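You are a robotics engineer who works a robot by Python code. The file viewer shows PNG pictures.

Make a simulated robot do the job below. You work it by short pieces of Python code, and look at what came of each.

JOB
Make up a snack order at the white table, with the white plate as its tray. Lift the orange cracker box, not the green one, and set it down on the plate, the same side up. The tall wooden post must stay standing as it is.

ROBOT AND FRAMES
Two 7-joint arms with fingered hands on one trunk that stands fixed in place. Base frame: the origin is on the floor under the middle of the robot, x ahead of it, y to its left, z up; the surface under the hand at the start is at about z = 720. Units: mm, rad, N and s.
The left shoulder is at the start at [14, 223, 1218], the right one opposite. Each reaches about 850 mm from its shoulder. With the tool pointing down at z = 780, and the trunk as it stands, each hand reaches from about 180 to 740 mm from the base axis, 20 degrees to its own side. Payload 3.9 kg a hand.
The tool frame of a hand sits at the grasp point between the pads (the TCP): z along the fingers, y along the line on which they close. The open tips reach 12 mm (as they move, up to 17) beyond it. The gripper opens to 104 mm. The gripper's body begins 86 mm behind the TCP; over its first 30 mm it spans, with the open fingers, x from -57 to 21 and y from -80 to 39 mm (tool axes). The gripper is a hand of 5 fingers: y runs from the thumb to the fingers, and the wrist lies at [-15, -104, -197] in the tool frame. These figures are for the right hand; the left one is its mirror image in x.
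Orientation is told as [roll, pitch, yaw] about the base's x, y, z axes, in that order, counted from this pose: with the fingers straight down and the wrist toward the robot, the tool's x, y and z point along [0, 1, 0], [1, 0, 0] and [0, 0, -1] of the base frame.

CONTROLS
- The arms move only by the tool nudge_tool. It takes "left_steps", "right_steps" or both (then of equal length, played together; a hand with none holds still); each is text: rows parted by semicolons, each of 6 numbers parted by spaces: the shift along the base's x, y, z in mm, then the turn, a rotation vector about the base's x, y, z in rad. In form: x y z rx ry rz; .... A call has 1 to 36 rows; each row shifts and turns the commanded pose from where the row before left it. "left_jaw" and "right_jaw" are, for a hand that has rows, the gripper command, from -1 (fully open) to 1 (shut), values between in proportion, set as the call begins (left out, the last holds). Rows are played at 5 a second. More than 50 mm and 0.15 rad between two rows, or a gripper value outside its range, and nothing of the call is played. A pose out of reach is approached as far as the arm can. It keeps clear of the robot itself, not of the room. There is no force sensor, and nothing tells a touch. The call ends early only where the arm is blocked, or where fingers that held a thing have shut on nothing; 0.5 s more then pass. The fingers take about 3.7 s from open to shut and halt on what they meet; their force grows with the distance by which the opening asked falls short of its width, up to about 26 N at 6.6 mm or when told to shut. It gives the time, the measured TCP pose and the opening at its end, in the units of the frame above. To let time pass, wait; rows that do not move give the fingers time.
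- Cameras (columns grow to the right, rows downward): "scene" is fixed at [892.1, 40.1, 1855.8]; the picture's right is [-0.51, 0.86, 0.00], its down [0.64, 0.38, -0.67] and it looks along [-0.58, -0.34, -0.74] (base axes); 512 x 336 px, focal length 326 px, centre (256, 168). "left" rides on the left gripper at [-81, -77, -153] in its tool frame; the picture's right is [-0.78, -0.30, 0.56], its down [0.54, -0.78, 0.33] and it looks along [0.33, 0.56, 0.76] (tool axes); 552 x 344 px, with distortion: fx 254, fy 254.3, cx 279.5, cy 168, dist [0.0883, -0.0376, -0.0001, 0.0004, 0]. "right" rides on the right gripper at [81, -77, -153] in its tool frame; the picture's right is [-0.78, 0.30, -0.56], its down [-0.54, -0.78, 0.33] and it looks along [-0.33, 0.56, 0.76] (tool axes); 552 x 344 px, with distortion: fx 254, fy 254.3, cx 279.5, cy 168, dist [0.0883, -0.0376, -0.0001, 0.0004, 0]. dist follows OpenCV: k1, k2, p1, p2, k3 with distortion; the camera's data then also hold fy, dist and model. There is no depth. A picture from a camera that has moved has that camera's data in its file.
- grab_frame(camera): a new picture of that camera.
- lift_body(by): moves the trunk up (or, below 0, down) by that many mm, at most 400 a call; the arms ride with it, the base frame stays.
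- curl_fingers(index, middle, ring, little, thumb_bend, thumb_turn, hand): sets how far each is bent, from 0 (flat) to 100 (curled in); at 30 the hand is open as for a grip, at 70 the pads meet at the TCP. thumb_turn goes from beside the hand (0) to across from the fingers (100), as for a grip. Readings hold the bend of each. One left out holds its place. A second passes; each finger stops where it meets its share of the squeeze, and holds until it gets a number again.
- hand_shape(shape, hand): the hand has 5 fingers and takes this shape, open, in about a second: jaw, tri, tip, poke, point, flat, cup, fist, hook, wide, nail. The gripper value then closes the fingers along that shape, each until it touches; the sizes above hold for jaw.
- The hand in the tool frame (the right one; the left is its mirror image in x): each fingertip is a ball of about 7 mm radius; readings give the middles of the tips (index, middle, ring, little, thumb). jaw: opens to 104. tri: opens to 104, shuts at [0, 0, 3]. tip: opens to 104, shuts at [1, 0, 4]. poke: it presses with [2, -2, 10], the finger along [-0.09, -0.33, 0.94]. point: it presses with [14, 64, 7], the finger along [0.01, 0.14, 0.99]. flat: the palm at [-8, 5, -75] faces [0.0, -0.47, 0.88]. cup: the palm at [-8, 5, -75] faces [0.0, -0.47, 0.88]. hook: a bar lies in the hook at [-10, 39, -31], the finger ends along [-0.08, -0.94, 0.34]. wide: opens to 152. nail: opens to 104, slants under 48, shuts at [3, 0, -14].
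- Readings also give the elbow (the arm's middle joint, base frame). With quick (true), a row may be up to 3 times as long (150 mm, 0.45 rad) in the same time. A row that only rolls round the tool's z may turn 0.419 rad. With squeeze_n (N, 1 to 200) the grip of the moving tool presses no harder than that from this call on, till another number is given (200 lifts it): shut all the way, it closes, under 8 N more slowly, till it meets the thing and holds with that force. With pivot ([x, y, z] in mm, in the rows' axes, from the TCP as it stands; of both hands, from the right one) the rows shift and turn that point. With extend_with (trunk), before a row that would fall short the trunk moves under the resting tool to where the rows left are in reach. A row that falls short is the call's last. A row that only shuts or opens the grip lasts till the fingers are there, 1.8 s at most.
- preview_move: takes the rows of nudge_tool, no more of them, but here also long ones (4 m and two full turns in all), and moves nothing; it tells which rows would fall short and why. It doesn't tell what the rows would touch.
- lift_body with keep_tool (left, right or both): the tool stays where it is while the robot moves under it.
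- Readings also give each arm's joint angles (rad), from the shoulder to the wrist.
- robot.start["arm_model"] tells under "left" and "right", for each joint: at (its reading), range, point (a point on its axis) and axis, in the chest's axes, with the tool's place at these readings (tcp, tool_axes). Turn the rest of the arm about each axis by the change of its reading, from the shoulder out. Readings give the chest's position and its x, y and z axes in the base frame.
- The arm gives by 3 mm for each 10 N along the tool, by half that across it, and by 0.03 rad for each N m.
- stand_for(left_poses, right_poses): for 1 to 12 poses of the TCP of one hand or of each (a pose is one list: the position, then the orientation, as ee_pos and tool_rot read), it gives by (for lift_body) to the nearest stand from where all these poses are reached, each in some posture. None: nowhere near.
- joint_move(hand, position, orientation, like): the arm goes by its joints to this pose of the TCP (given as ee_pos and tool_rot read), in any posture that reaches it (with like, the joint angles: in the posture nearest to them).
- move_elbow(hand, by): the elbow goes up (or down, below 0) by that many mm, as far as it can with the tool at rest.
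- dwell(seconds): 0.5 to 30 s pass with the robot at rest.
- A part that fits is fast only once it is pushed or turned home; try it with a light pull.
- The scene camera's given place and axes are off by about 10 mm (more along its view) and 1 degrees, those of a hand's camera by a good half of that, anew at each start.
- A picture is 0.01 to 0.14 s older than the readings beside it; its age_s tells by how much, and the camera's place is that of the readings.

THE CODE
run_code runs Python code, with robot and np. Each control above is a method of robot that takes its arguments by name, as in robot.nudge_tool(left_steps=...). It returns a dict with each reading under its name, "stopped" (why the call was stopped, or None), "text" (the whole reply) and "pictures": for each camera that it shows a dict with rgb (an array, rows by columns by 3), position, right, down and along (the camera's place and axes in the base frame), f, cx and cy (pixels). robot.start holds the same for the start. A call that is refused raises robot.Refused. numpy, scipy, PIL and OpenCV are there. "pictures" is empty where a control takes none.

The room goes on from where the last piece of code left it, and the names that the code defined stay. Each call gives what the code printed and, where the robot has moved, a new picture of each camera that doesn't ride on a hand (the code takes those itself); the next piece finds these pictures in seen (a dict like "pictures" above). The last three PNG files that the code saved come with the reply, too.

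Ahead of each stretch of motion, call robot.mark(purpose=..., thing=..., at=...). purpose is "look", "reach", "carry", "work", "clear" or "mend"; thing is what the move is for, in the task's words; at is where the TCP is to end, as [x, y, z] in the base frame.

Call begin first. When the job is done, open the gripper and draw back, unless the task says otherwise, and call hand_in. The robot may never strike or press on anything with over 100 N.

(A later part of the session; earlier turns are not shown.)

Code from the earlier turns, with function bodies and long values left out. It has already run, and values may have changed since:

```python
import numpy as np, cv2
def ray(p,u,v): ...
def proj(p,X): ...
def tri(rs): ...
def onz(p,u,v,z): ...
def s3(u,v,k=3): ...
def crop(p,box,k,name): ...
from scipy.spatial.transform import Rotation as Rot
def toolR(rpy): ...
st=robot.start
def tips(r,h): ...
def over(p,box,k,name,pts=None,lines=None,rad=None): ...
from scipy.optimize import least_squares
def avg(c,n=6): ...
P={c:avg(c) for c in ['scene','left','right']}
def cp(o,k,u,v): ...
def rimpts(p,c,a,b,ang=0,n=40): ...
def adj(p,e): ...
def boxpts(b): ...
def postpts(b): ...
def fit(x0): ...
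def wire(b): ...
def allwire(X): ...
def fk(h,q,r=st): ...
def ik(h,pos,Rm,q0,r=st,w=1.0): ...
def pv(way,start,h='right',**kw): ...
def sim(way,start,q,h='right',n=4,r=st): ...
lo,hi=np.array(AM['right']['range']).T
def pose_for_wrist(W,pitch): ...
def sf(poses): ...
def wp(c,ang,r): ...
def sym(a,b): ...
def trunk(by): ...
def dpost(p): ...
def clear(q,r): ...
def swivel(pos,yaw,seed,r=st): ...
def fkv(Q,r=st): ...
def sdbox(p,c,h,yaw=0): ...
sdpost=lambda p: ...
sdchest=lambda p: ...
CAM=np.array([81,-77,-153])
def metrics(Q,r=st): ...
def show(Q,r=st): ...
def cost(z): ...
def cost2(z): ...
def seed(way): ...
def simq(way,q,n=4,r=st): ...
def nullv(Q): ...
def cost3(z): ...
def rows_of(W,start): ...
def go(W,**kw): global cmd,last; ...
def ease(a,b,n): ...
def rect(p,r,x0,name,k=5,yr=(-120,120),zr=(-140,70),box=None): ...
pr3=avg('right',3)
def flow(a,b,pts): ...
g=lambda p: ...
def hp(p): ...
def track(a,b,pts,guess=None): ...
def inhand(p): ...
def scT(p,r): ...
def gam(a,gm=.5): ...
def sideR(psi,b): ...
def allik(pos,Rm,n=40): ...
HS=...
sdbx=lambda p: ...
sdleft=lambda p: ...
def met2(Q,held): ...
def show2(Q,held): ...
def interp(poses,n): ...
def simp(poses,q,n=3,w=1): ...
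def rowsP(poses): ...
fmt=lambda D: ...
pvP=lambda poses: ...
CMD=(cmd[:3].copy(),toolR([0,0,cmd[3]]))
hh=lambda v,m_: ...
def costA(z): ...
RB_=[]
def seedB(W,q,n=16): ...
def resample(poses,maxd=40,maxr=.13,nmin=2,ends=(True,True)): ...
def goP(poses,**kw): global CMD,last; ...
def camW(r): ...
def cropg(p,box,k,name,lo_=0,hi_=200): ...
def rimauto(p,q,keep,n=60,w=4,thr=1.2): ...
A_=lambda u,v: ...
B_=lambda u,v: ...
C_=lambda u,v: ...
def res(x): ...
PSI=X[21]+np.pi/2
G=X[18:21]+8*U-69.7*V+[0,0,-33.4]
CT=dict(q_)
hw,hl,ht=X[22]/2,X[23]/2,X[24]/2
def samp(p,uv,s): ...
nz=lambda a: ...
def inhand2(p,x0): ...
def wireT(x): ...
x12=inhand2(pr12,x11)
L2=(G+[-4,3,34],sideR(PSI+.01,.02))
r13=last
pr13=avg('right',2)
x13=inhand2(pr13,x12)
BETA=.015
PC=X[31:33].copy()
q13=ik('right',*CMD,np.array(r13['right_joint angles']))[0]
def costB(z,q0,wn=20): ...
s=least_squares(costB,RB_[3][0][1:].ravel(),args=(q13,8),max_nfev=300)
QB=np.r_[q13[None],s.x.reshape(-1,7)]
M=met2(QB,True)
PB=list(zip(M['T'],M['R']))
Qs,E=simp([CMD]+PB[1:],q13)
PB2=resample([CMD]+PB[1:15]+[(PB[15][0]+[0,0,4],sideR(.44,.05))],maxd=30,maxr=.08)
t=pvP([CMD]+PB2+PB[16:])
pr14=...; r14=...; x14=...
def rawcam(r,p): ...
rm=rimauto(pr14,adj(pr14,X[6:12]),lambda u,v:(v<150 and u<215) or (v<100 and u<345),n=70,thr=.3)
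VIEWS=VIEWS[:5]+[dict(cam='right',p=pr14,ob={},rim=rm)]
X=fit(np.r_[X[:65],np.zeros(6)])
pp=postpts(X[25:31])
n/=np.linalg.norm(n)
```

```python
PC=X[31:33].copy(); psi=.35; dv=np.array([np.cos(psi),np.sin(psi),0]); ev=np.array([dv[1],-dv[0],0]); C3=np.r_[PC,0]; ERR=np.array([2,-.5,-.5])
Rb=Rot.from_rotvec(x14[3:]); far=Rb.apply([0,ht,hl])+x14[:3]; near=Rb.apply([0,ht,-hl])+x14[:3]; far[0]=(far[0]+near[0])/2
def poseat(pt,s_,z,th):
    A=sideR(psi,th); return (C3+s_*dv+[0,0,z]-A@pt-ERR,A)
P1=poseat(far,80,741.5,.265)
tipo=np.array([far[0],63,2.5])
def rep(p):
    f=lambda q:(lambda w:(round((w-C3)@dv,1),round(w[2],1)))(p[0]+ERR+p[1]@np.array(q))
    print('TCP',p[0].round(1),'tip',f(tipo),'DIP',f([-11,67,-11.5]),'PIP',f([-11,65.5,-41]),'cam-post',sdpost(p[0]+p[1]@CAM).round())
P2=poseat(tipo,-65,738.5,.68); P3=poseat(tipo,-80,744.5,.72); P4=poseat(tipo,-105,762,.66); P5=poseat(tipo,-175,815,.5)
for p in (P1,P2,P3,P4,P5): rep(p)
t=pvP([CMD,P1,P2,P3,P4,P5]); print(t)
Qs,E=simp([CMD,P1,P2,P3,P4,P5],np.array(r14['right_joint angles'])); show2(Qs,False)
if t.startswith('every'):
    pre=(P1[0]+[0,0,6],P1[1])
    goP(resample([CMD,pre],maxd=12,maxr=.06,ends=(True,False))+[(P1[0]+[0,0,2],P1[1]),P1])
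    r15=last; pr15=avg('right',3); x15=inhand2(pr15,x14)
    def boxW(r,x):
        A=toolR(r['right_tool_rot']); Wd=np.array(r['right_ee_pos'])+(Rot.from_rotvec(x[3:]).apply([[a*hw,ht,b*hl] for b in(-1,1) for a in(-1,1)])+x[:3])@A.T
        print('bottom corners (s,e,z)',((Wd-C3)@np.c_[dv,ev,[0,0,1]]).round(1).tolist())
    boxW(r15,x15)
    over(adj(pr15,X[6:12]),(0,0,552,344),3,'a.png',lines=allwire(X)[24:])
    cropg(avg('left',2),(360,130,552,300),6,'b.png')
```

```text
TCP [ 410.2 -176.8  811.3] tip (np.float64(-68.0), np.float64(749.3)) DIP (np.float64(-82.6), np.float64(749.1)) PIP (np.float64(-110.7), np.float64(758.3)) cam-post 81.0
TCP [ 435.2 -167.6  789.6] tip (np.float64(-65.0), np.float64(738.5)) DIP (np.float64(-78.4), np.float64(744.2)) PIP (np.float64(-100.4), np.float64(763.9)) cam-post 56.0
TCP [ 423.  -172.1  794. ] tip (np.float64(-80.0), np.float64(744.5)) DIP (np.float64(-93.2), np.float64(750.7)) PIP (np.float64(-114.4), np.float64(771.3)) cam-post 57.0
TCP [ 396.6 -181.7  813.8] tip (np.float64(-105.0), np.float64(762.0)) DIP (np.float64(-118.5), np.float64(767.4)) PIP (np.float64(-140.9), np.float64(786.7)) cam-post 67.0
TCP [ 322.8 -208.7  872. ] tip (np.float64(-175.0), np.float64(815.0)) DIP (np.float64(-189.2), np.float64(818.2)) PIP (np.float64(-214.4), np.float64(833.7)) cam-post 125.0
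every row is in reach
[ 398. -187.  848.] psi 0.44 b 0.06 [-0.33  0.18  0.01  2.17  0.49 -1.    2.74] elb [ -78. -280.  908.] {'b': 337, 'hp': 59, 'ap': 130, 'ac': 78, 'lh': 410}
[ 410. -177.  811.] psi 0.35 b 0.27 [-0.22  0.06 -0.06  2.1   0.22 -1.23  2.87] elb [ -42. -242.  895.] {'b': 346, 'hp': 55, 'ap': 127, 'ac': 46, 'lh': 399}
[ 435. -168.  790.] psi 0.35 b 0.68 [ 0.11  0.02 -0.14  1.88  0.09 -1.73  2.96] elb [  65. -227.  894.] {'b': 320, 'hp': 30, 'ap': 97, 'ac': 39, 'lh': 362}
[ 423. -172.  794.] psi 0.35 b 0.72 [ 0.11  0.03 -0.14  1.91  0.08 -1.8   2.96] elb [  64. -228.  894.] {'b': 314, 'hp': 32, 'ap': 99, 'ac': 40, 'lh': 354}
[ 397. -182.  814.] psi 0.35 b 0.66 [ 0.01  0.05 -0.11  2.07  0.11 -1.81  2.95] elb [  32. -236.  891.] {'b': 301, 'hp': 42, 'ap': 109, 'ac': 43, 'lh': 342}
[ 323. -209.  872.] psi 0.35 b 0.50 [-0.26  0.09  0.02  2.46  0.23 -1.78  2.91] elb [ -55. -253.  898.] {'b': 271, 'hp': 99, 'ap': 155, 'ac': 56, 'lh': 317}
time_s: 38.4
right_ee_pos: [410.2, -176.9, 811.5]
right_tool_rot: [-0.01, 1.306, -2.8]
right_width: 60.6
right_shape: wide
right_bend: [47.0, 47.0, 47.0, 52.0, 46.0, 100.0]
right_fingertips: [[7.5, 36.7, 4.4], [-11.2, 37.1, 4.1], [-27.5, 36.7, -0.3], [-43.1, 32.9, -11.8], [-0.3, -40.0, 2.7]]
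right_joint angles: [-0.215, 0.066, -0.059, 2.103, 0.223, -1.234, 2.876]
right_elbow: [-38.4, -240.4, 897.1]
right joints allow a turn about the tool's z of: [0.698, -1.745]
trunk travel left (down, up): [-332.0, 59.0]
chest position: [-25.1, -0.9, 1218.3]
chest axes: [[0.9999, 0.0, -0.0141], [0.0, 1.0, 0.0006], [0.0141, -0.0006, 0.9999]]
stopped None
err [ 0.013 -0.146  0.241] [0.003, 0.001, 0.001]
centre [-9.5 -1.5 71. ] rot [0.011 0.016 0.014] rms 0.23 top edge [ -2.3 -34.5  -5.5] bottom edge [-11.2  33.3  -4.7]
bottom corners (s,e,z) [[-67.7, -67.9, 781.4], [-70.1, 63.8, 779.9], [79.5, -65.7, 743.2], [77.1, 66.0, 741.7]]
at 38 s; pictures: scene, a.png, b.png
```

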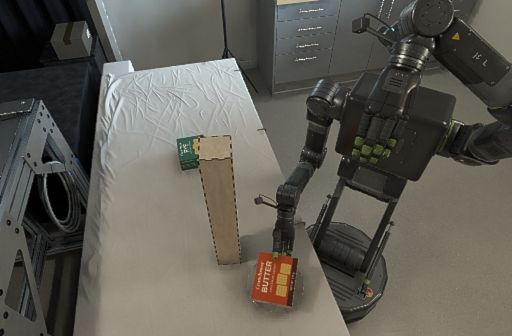

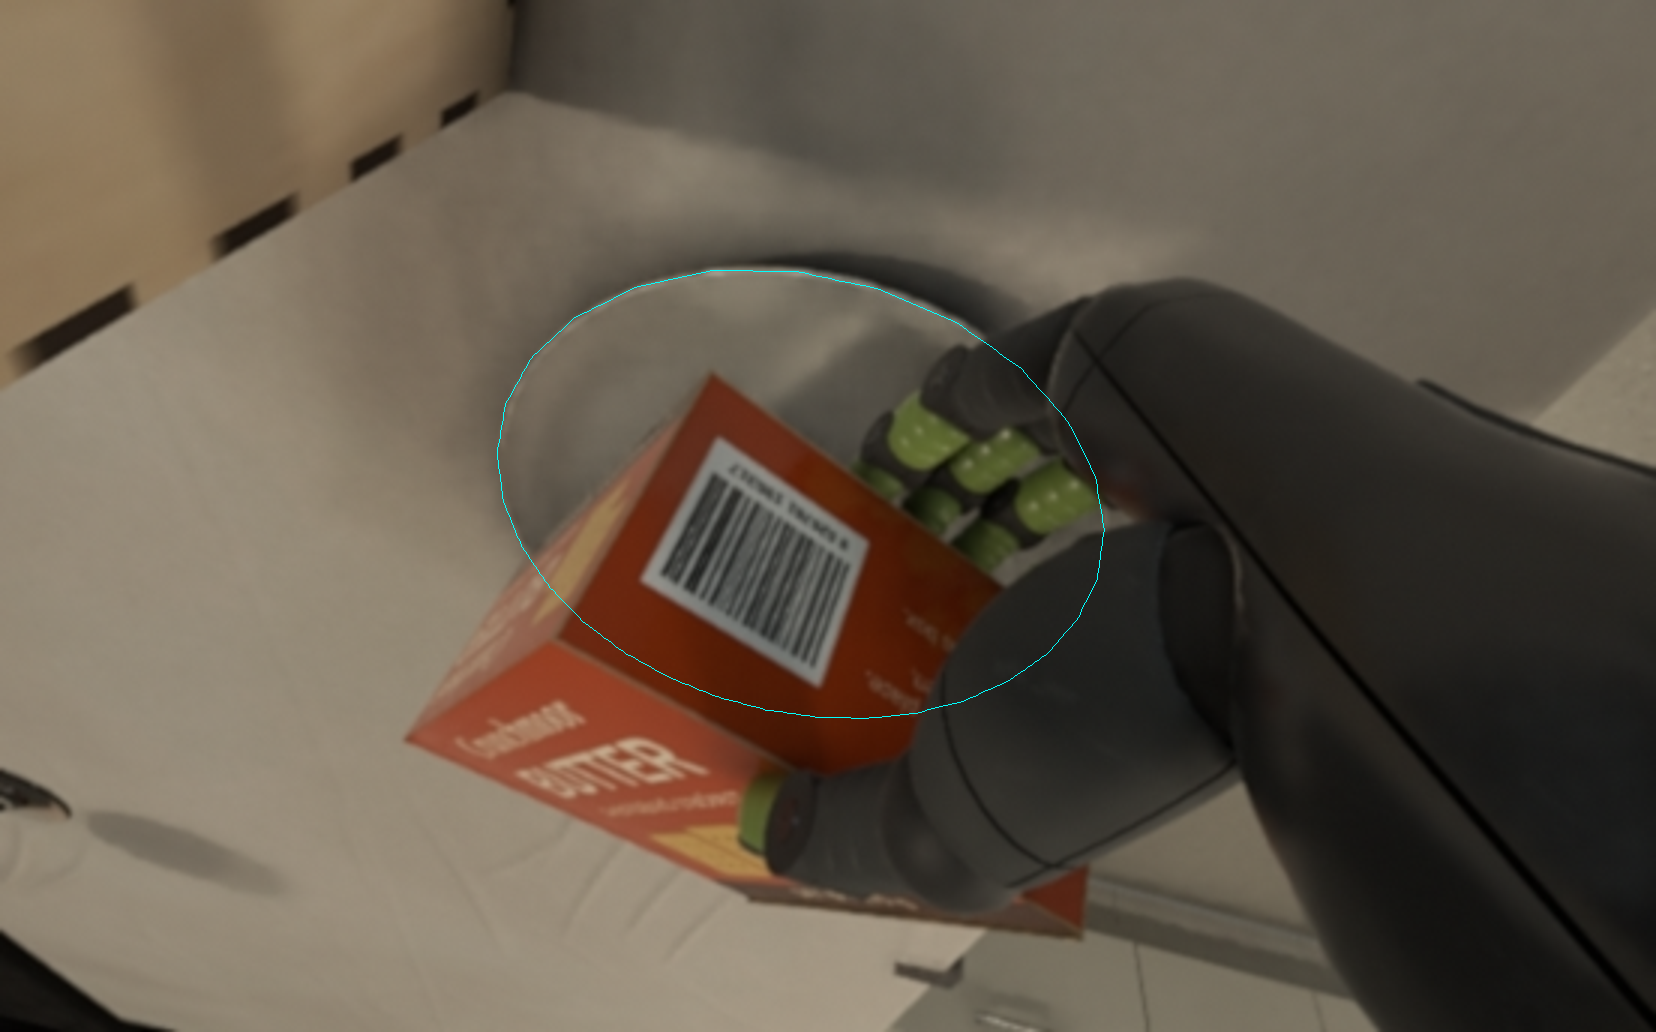

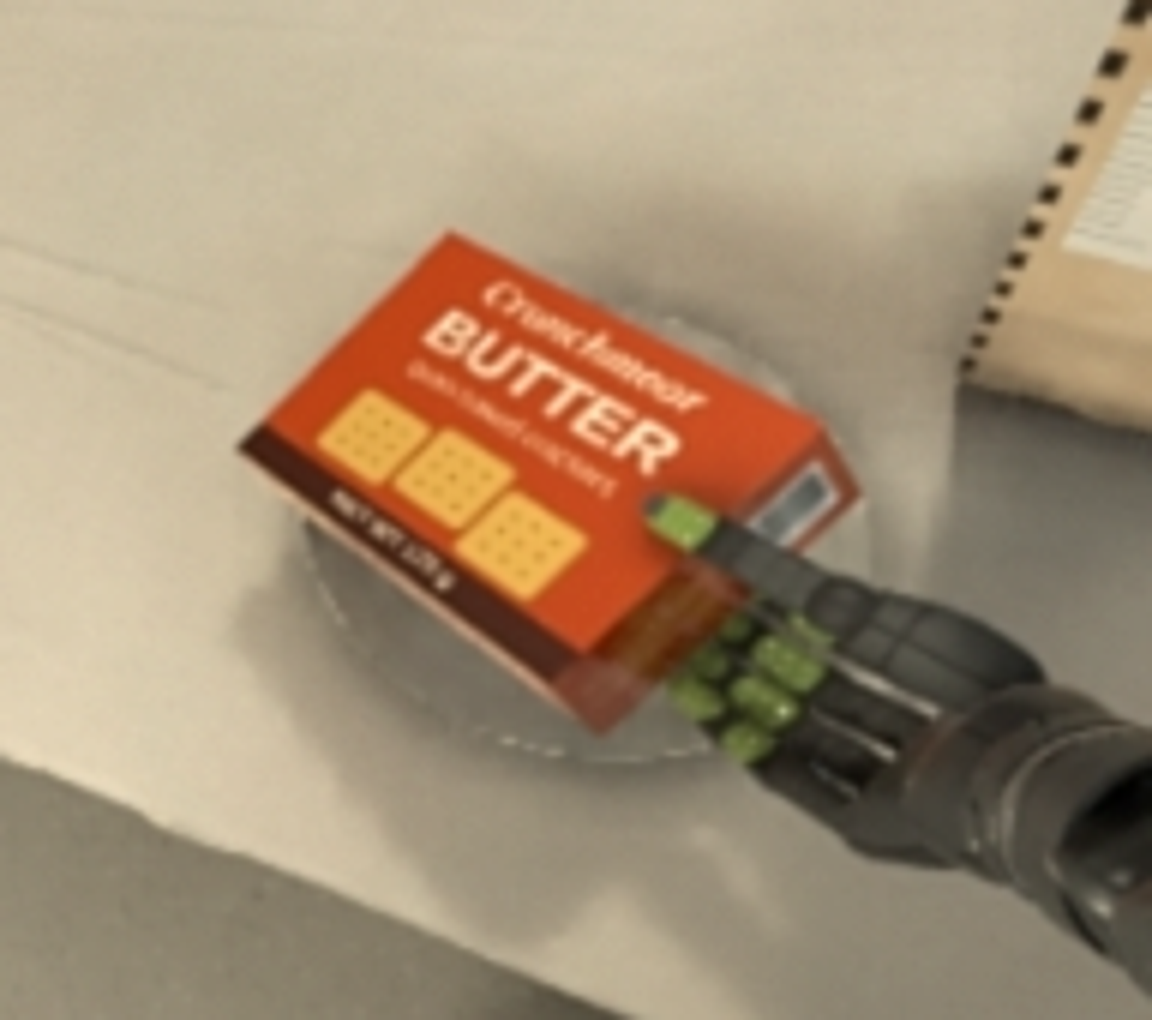

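```python
c15=adj(pr15,X[6:12]); o,d=ray(c15,*s3(509,93)); p1=postpts(X[25:31])['P1']; tt=(p1-o)[:2]@d[:2]/(d[:2]@d[:2]); zt=(o+d*tt)[2]; print('table z',zt)
if 714<zt<725:
    ERR=np.array([1,-.3,0])
    seq=[]
    for i in range(14):
        a=np.clip((i-2)/11,0,1); a=a*a*(3-2*a); b=np.clip((i-1)/6,0,1)
        seq.append(poseat(tipo,-69+3*b+1*a,749.3-10.3*a,.265+(.68-.265)*a))
    goP(seq,right_jaw=-0.47)
    r16=last; pr16=avg('right',3)
    print('tips (s,e,z)',((tips(r16,'right')-C3)@np.c_[dv,ev,[0,0,1]]).round(1).tolist())
    over(adj(pr16,X[6:12]),(0,0,552,344),3,'a.png',lines=allwire(X)[24:])
    cropg(avg('left',2),(360,130,552,300),6,'b.png')
    cropg(avg('scene',2),(200,190,340,330),7,'c.png')
```

```text
table z 719.1718872992271
time_s: 43.0
right_ee_pos: [437.7, -166.7, 789.6]
right_tool_rot: [0.001, 0.893, -2.792]
right_width: 110.6
right_shape: wide
right_bend: [28.0, 28.0, 28.0, 27.0, 38.0, 97.0]
right_fingertips: [[5.4, 62.8, 0.6], [-11.5, 63.3, 2.1], [-28.4, 62.8, -2.1], [-42.6, 60.5, -22.0], [0.7, -63.2, 0.1]]
right_joint angles: [0.117, 0.019, -0.145, 1.878, 0.084, -1.735, 2.96]
right_elbow: [67.8, -227.4, 895.6]
right joints allow a turn about the tool's z of: [0.349, -5.236]
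trunk travel left (down, up): [-332.0, 59.0]
chest position: [-26.0, 0.4, 1218.9]
chest axes: [[0.9999, 0.0, -0.0142], [0.0, 1.0, 0.0005], [0.0142, -0.0005, 0.9999]]
stopped None
err [1.528 1.134 0.041] [0.0, -0.002, -0.001]
tips (s,e,z) [[-65.3, 14.5, 740.3], [-64.4, -2.4, 739.0], [-67.3, -19.3, 742.0], [-81.4, -33.6, 756.2], [13.4, 9.8, 838.8]]
at 43 s; pictures: scene, a.png, b.png, c.png
```

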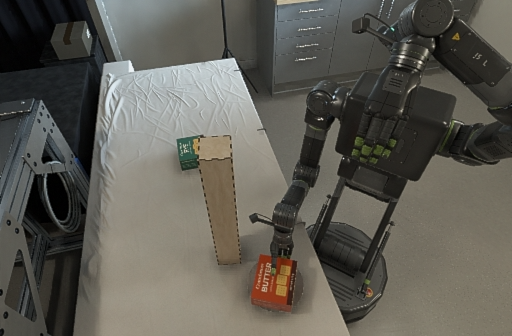

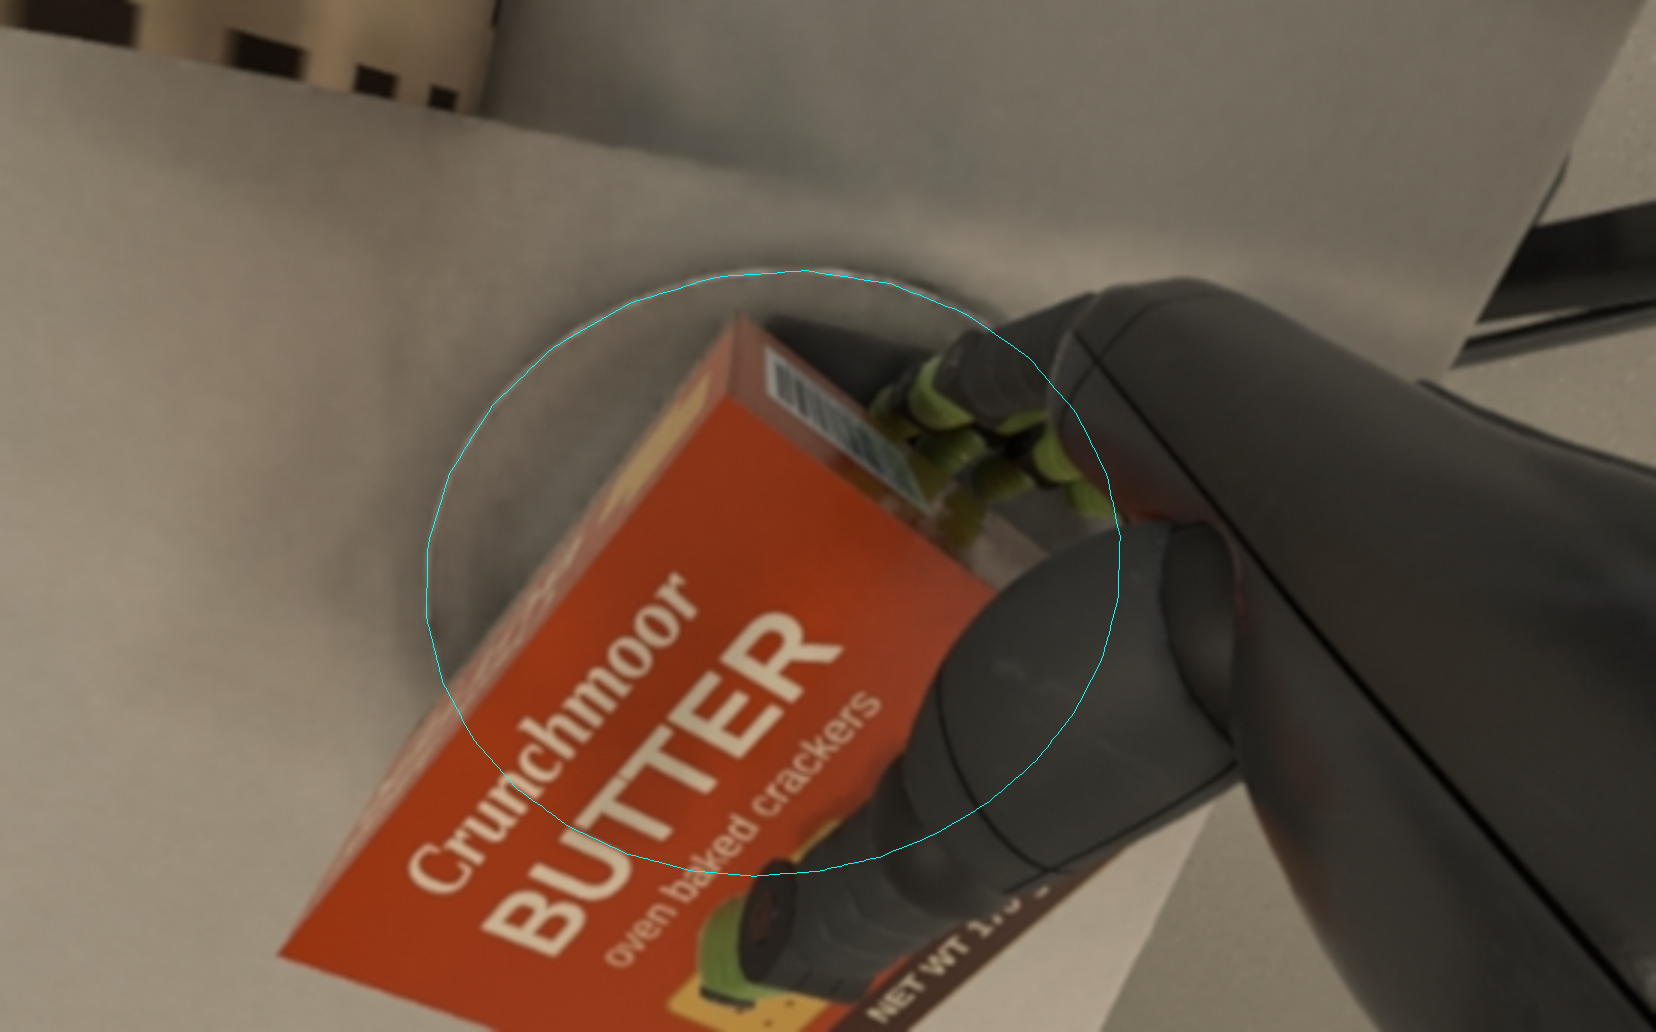

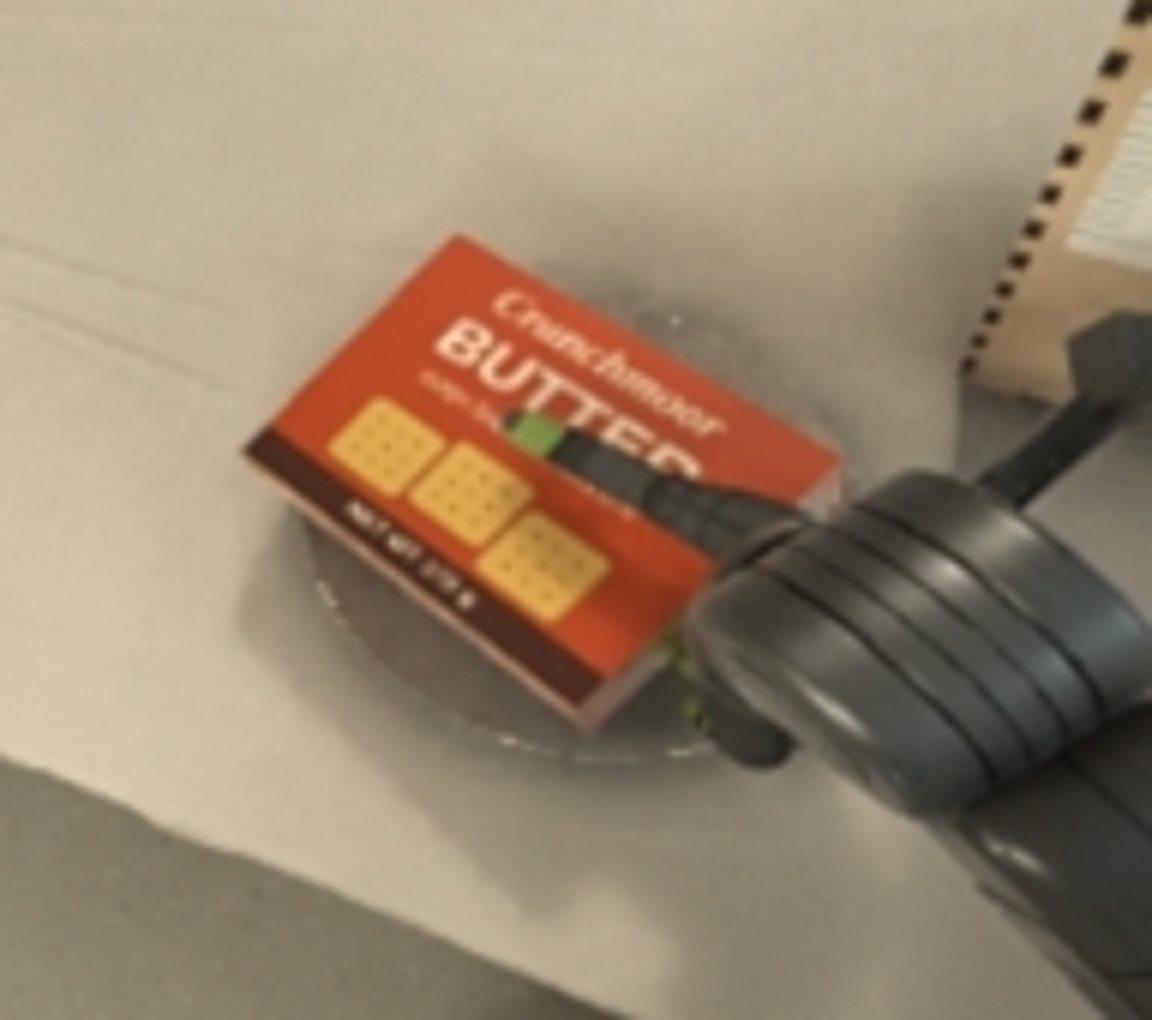

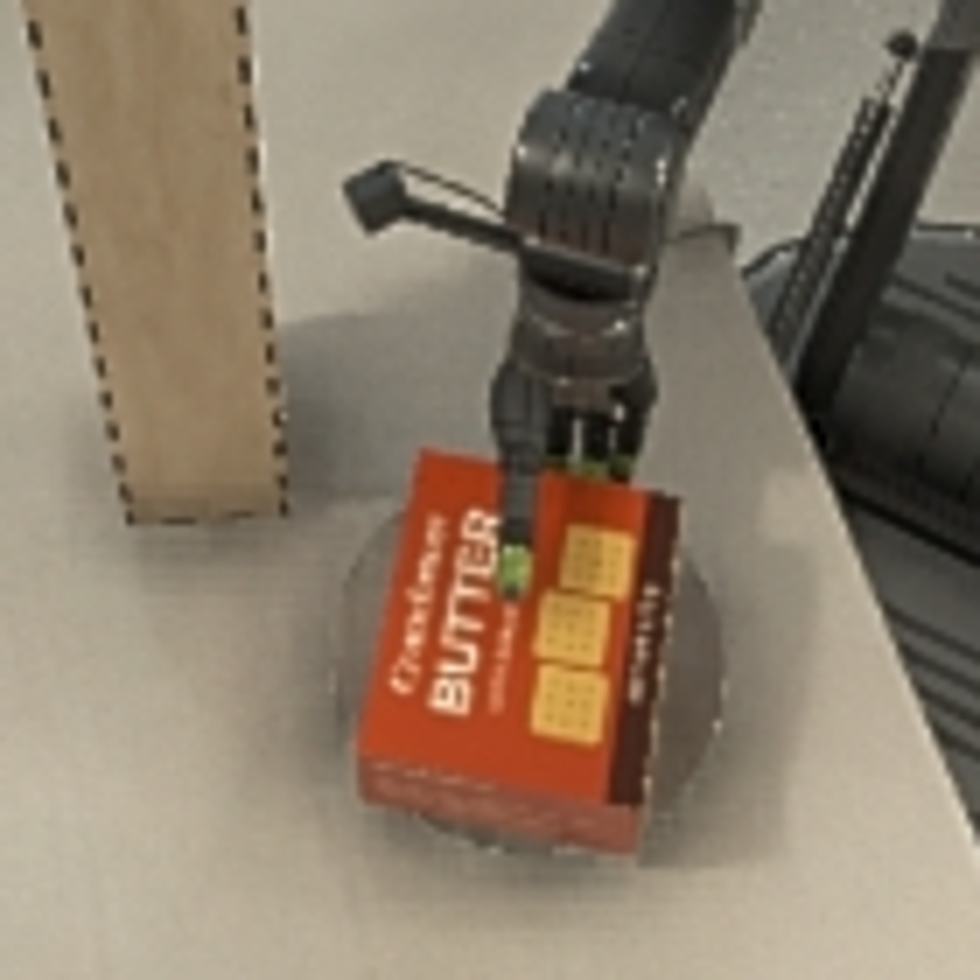

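```python
ob=np.array([[hw,ht,-hl],[hw,-ht,-hl],[hw,-ht,hl]]); uv=np.array([s3(738,310),s3(728,395),s3(276,954)])
def f(x):
    R_=Rot.from_rotvec(x[3:]); r=list((proj(CT,R_.apply(ob)+x[:3])-uv).ravel())
    for a,b,u in [([hw,-ht,-hl],[-hw,-ht,-hl],(998,592)),([hw,-ht,hl],[-hw,-ht,hl],(495,1030)),([-hw,-ht,hl],[-hw,-ht,-hl],(1010,943))]:
        o,d=ray(CT,*s3(*u)); A,B=R_.apply([a,b])+x[:3]; n=np.cross(B-A,d); r.append((A-o)@n/np.linalg.norm(n))
    return r
s=least_squares(f,[-9,0,60,.6,0,0]); x16=s.x; print(x16,s.fun); boxW(r16,x16)
```

```text
[ -7.941 -17.147  40.262   0.638   0.023   0.009] [ 0.12  -0.022 -0.002 -0.157  0.036  0.137 -0.344  0.113  0.084]
bottom corners (s,e,z) [[-59.8, -66.7, 746.8], [-63.3, 65.1, 746.9], [92.1, -62.7, 740.7], [88.7, 69.0, 740.8]]
at 43 s; pictures: none, as the robot has not moved
```

```python
seq=[poseat(tipo,*a) for a in [(-66,738,.69),(-67.5,737.3,.705),(-69,737.3,.72),(-71,738,.72),(-75,741,.72),(-82,747,.71),(-93,757,.69),(-108,773,.66),(-125,792,.62),(-141,810,.58),(-153,823,.55),(-158,829,.54)]]
t=pvP([CMD]+seq); print(t)
Qs,E=simp([CMD]+seq,np.array(r16['right_joint angles']),1); M=met2(Qs,False); print(E,M['hp'].round(),M['ap'].min(),Qs[-1])
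if t.startswith('every'):
    robot.mark(purpose='clear',thing='orange cracker box',at=seq[-1][0].round().tolist())
    goP(seq)
    r17=last; pr17=avg('right',3); ps17=avg('scene',3); pl17=avg('left',3)
    over(adj(pr17,X[6:12]),(0,0,552,344),3,'a.png',lines=allwire(X)[24:])
    cropg(pl17,(280,0,552,300),4,'b.png')
    over(adj(ps17,X[:6]),(160,110,340,330),5,'c.png',lines=allwire(X)[12:])
```

```text
every row is in reach
0.0006357796811379046 [31. 30. 29. 29. 29. 30. 33. 37. 42. 50. 62. 74. 79.] 95.53310893624342 [-0.124  0.077 -0.015  2.429  0.201 -1.912  2.935]
time_s: 45.9
right_ee_pos: [343.1, -201.0, 883.7]
right_tool_rot: [-0.004, 1.022, -2.795]
right_width: 111.7
right_shape: wide
right_bend: [29.0, 28.0, 28.0, 27.0, 38.0, 97.0]
right_fingertips: [[5.4, 62.8, 0.6], [-11.5, 63.3, 2.1], [-28.4, 62.8, -2.1], [-42.6, 60.5, -22.0], [0.7, -63.2, 0.1]]
right_joint angles: [-0.115, 0.077, -0.026, 2.424, 0.195, -1.923, 2.943]
right_elbow: [-6.5, -246.4, 891.2]
right joints allow a turn about the tool's z of: [0.175, -4.538]
trunk travel left (down, up): [-332.0, 59.0]
chest position: [-26.9, -1.0, 1217.6]
chest axes: [[0.9999, 0.0, -0.0136], [0.0, 1.0, 0.0006], [0.0136, -0.0006, 0.9999]]
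stopped None
err [ 1.264  1.269 -0.621] [-0.001, 0.009, 0.0]
at 46 s; pictures: scene, a.png, b.png, c.png
```

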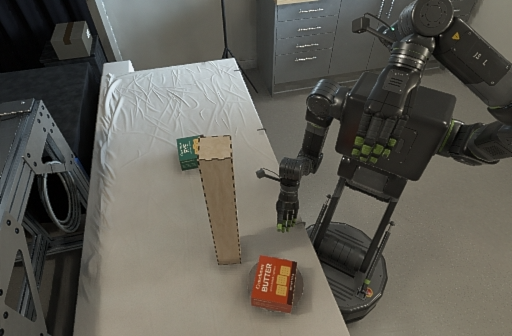

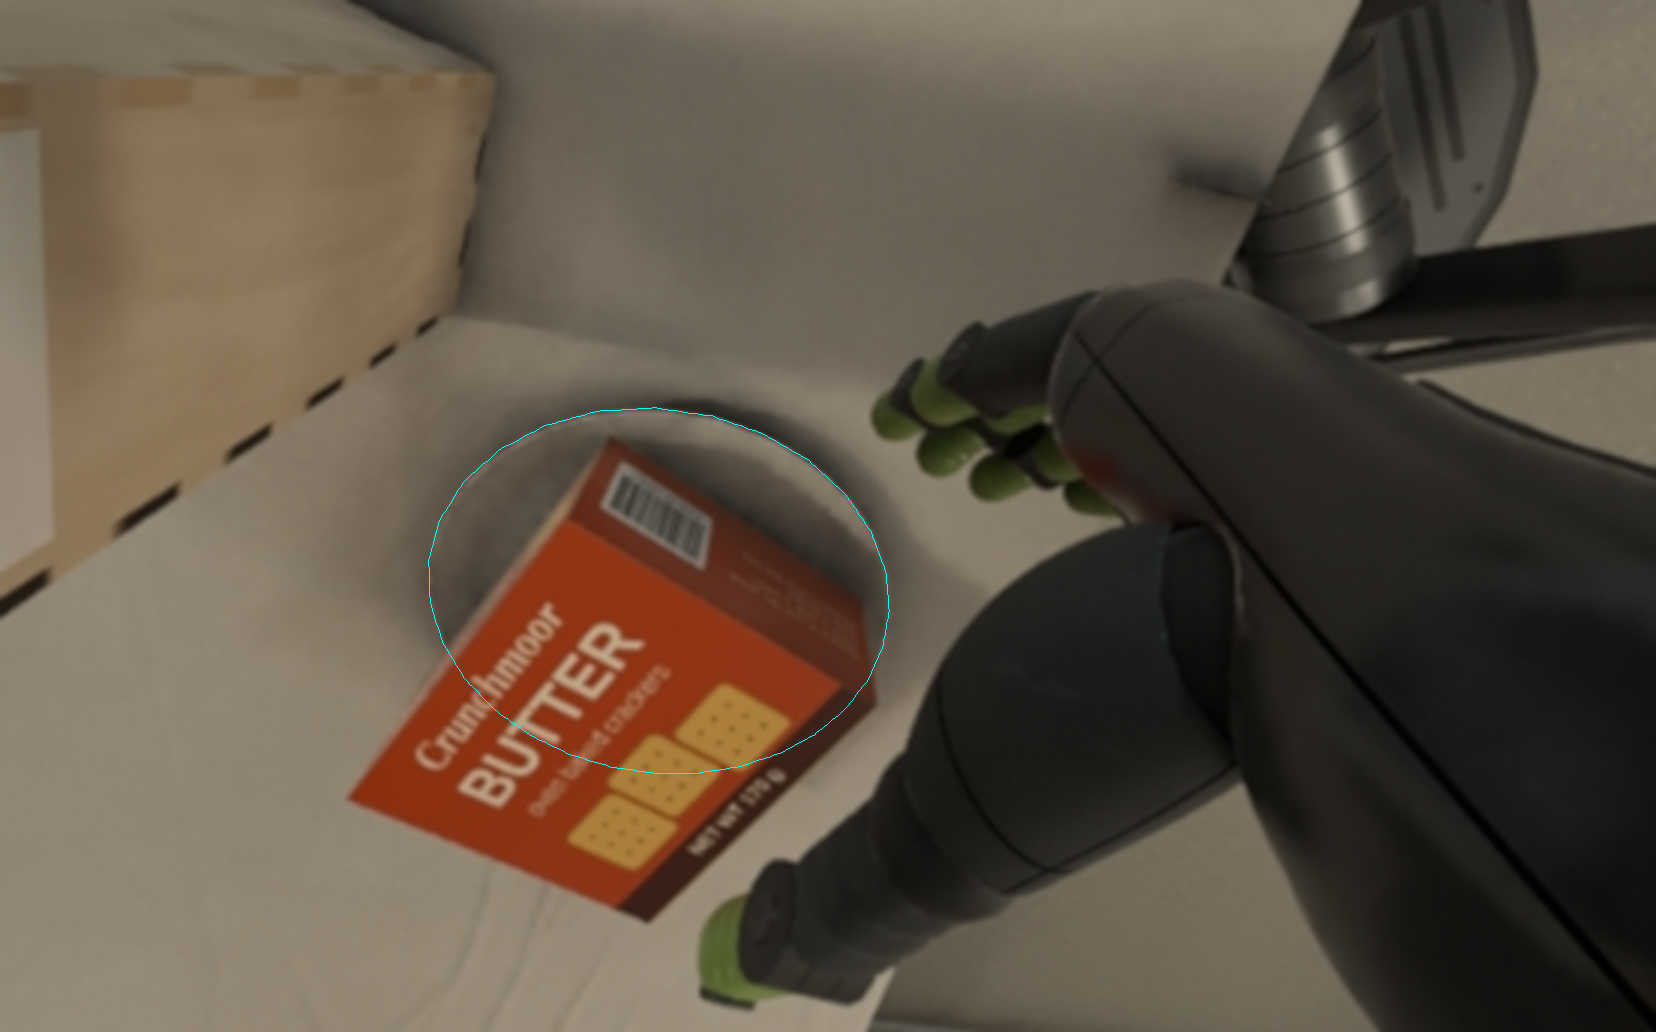

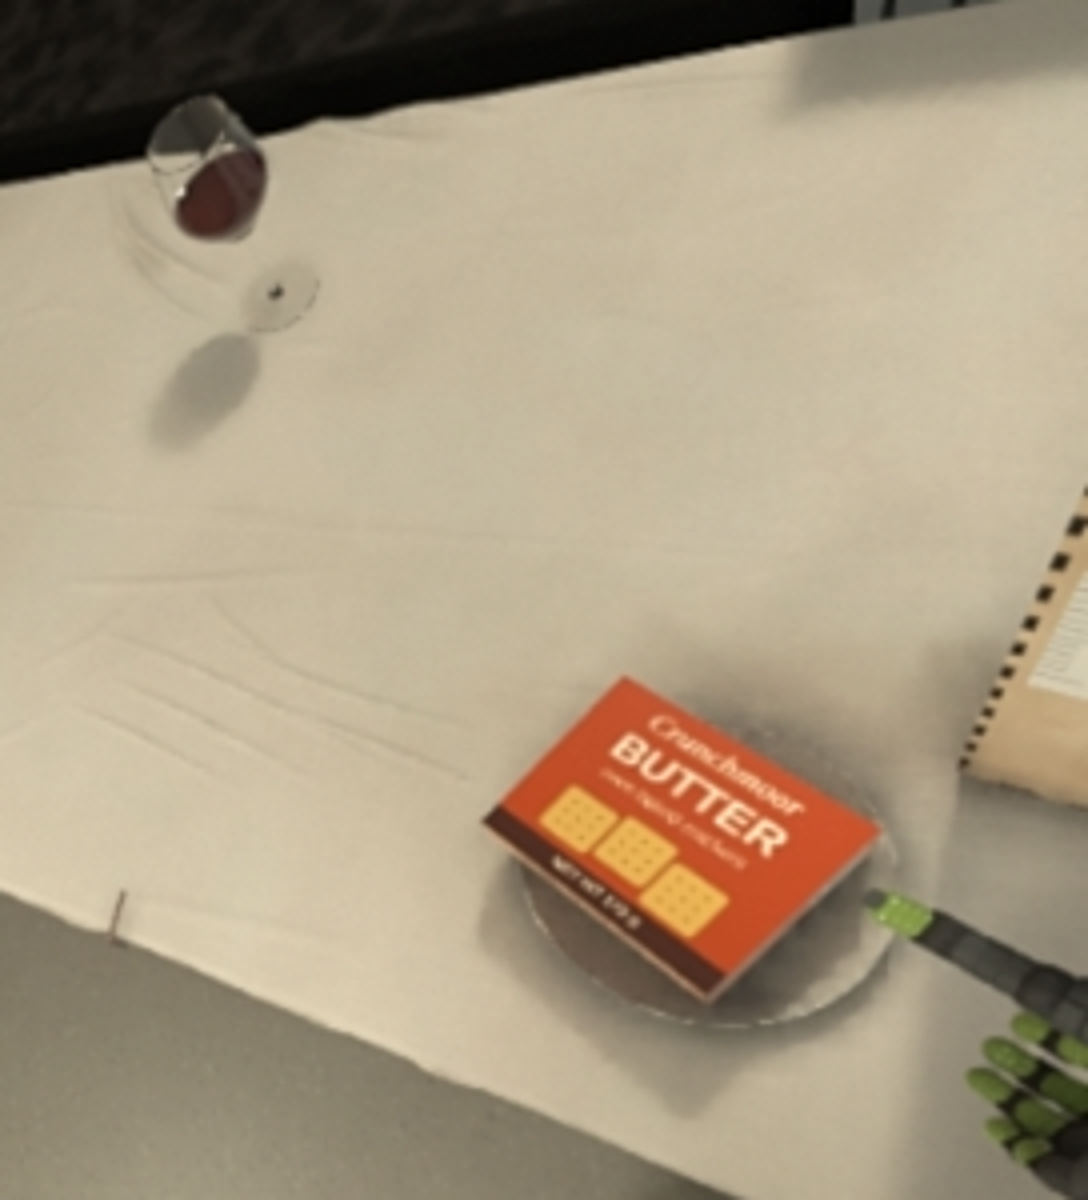

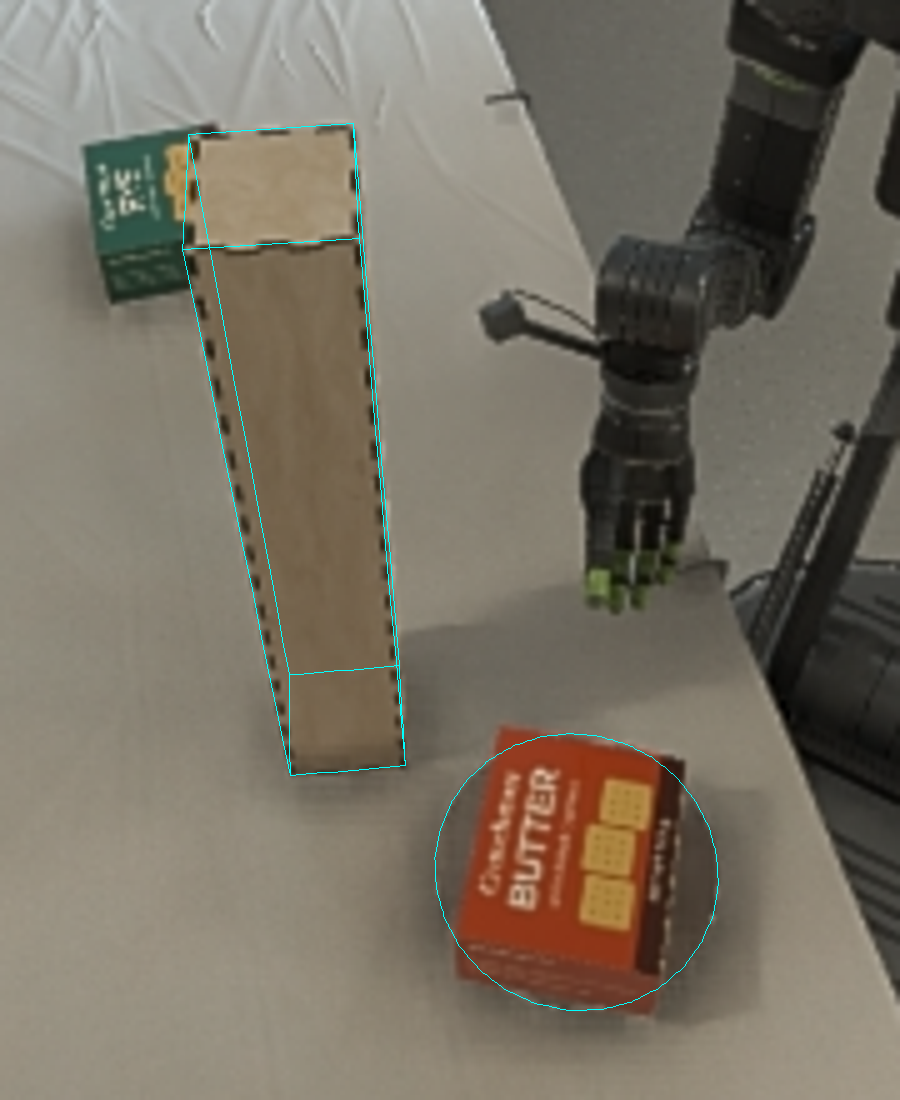

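```python
ob=np.array([[hw,ht,-hl],[hw,-ht,-hl],[hw,-ht,hl],[-hw,-ht,hl],[-hw,-ht,-hl],[-hw,ht,-hl]]); uv=np.array([s3(*u) for u in [(609,436),(567,518),(347,799),(648,923),(877,704),(861,603)]])
s=least_squares(lambda x:(proj(CT,Rot.from_rotvec(x[3:]).apply(ob)+x[:3])-uv).ravel(),[-9,20,170,.55,0,0]); print(s.fun); boxW(r17,s.x)
print('tilt deg',np.degrees(np.arccos(-(toolR(r17['right_tool_rot'])@Rot.from_rotvec(s.x[3:]).apply([0,1,0]))[2])))
print(flow(pr17,avg('right',2),np.array([[520,740],[660,520],[660,780]])/3))
```

```text
[ 0.437 -0.058 -0.041 -0.076  0.033  0.197  0.037  0.104 -0.33   0.322 -0.125 -0.576]
bottom corners (s,e,z) [[-56.1, -66.1, 735.6], [-58.4, 65.7, 735.4], [95.9, -63.4, 740.7], [93.6, 68.3, 740.5]]
tilt deg 1.9241893174023996
[[-0.     0.   ]
 [-0.004  0.003]
 [ 0.019 -0.008]]
at 46 s; pictures: none, as the robot has not moved
```

Request:
hand_in()

```text
Handed in.
```

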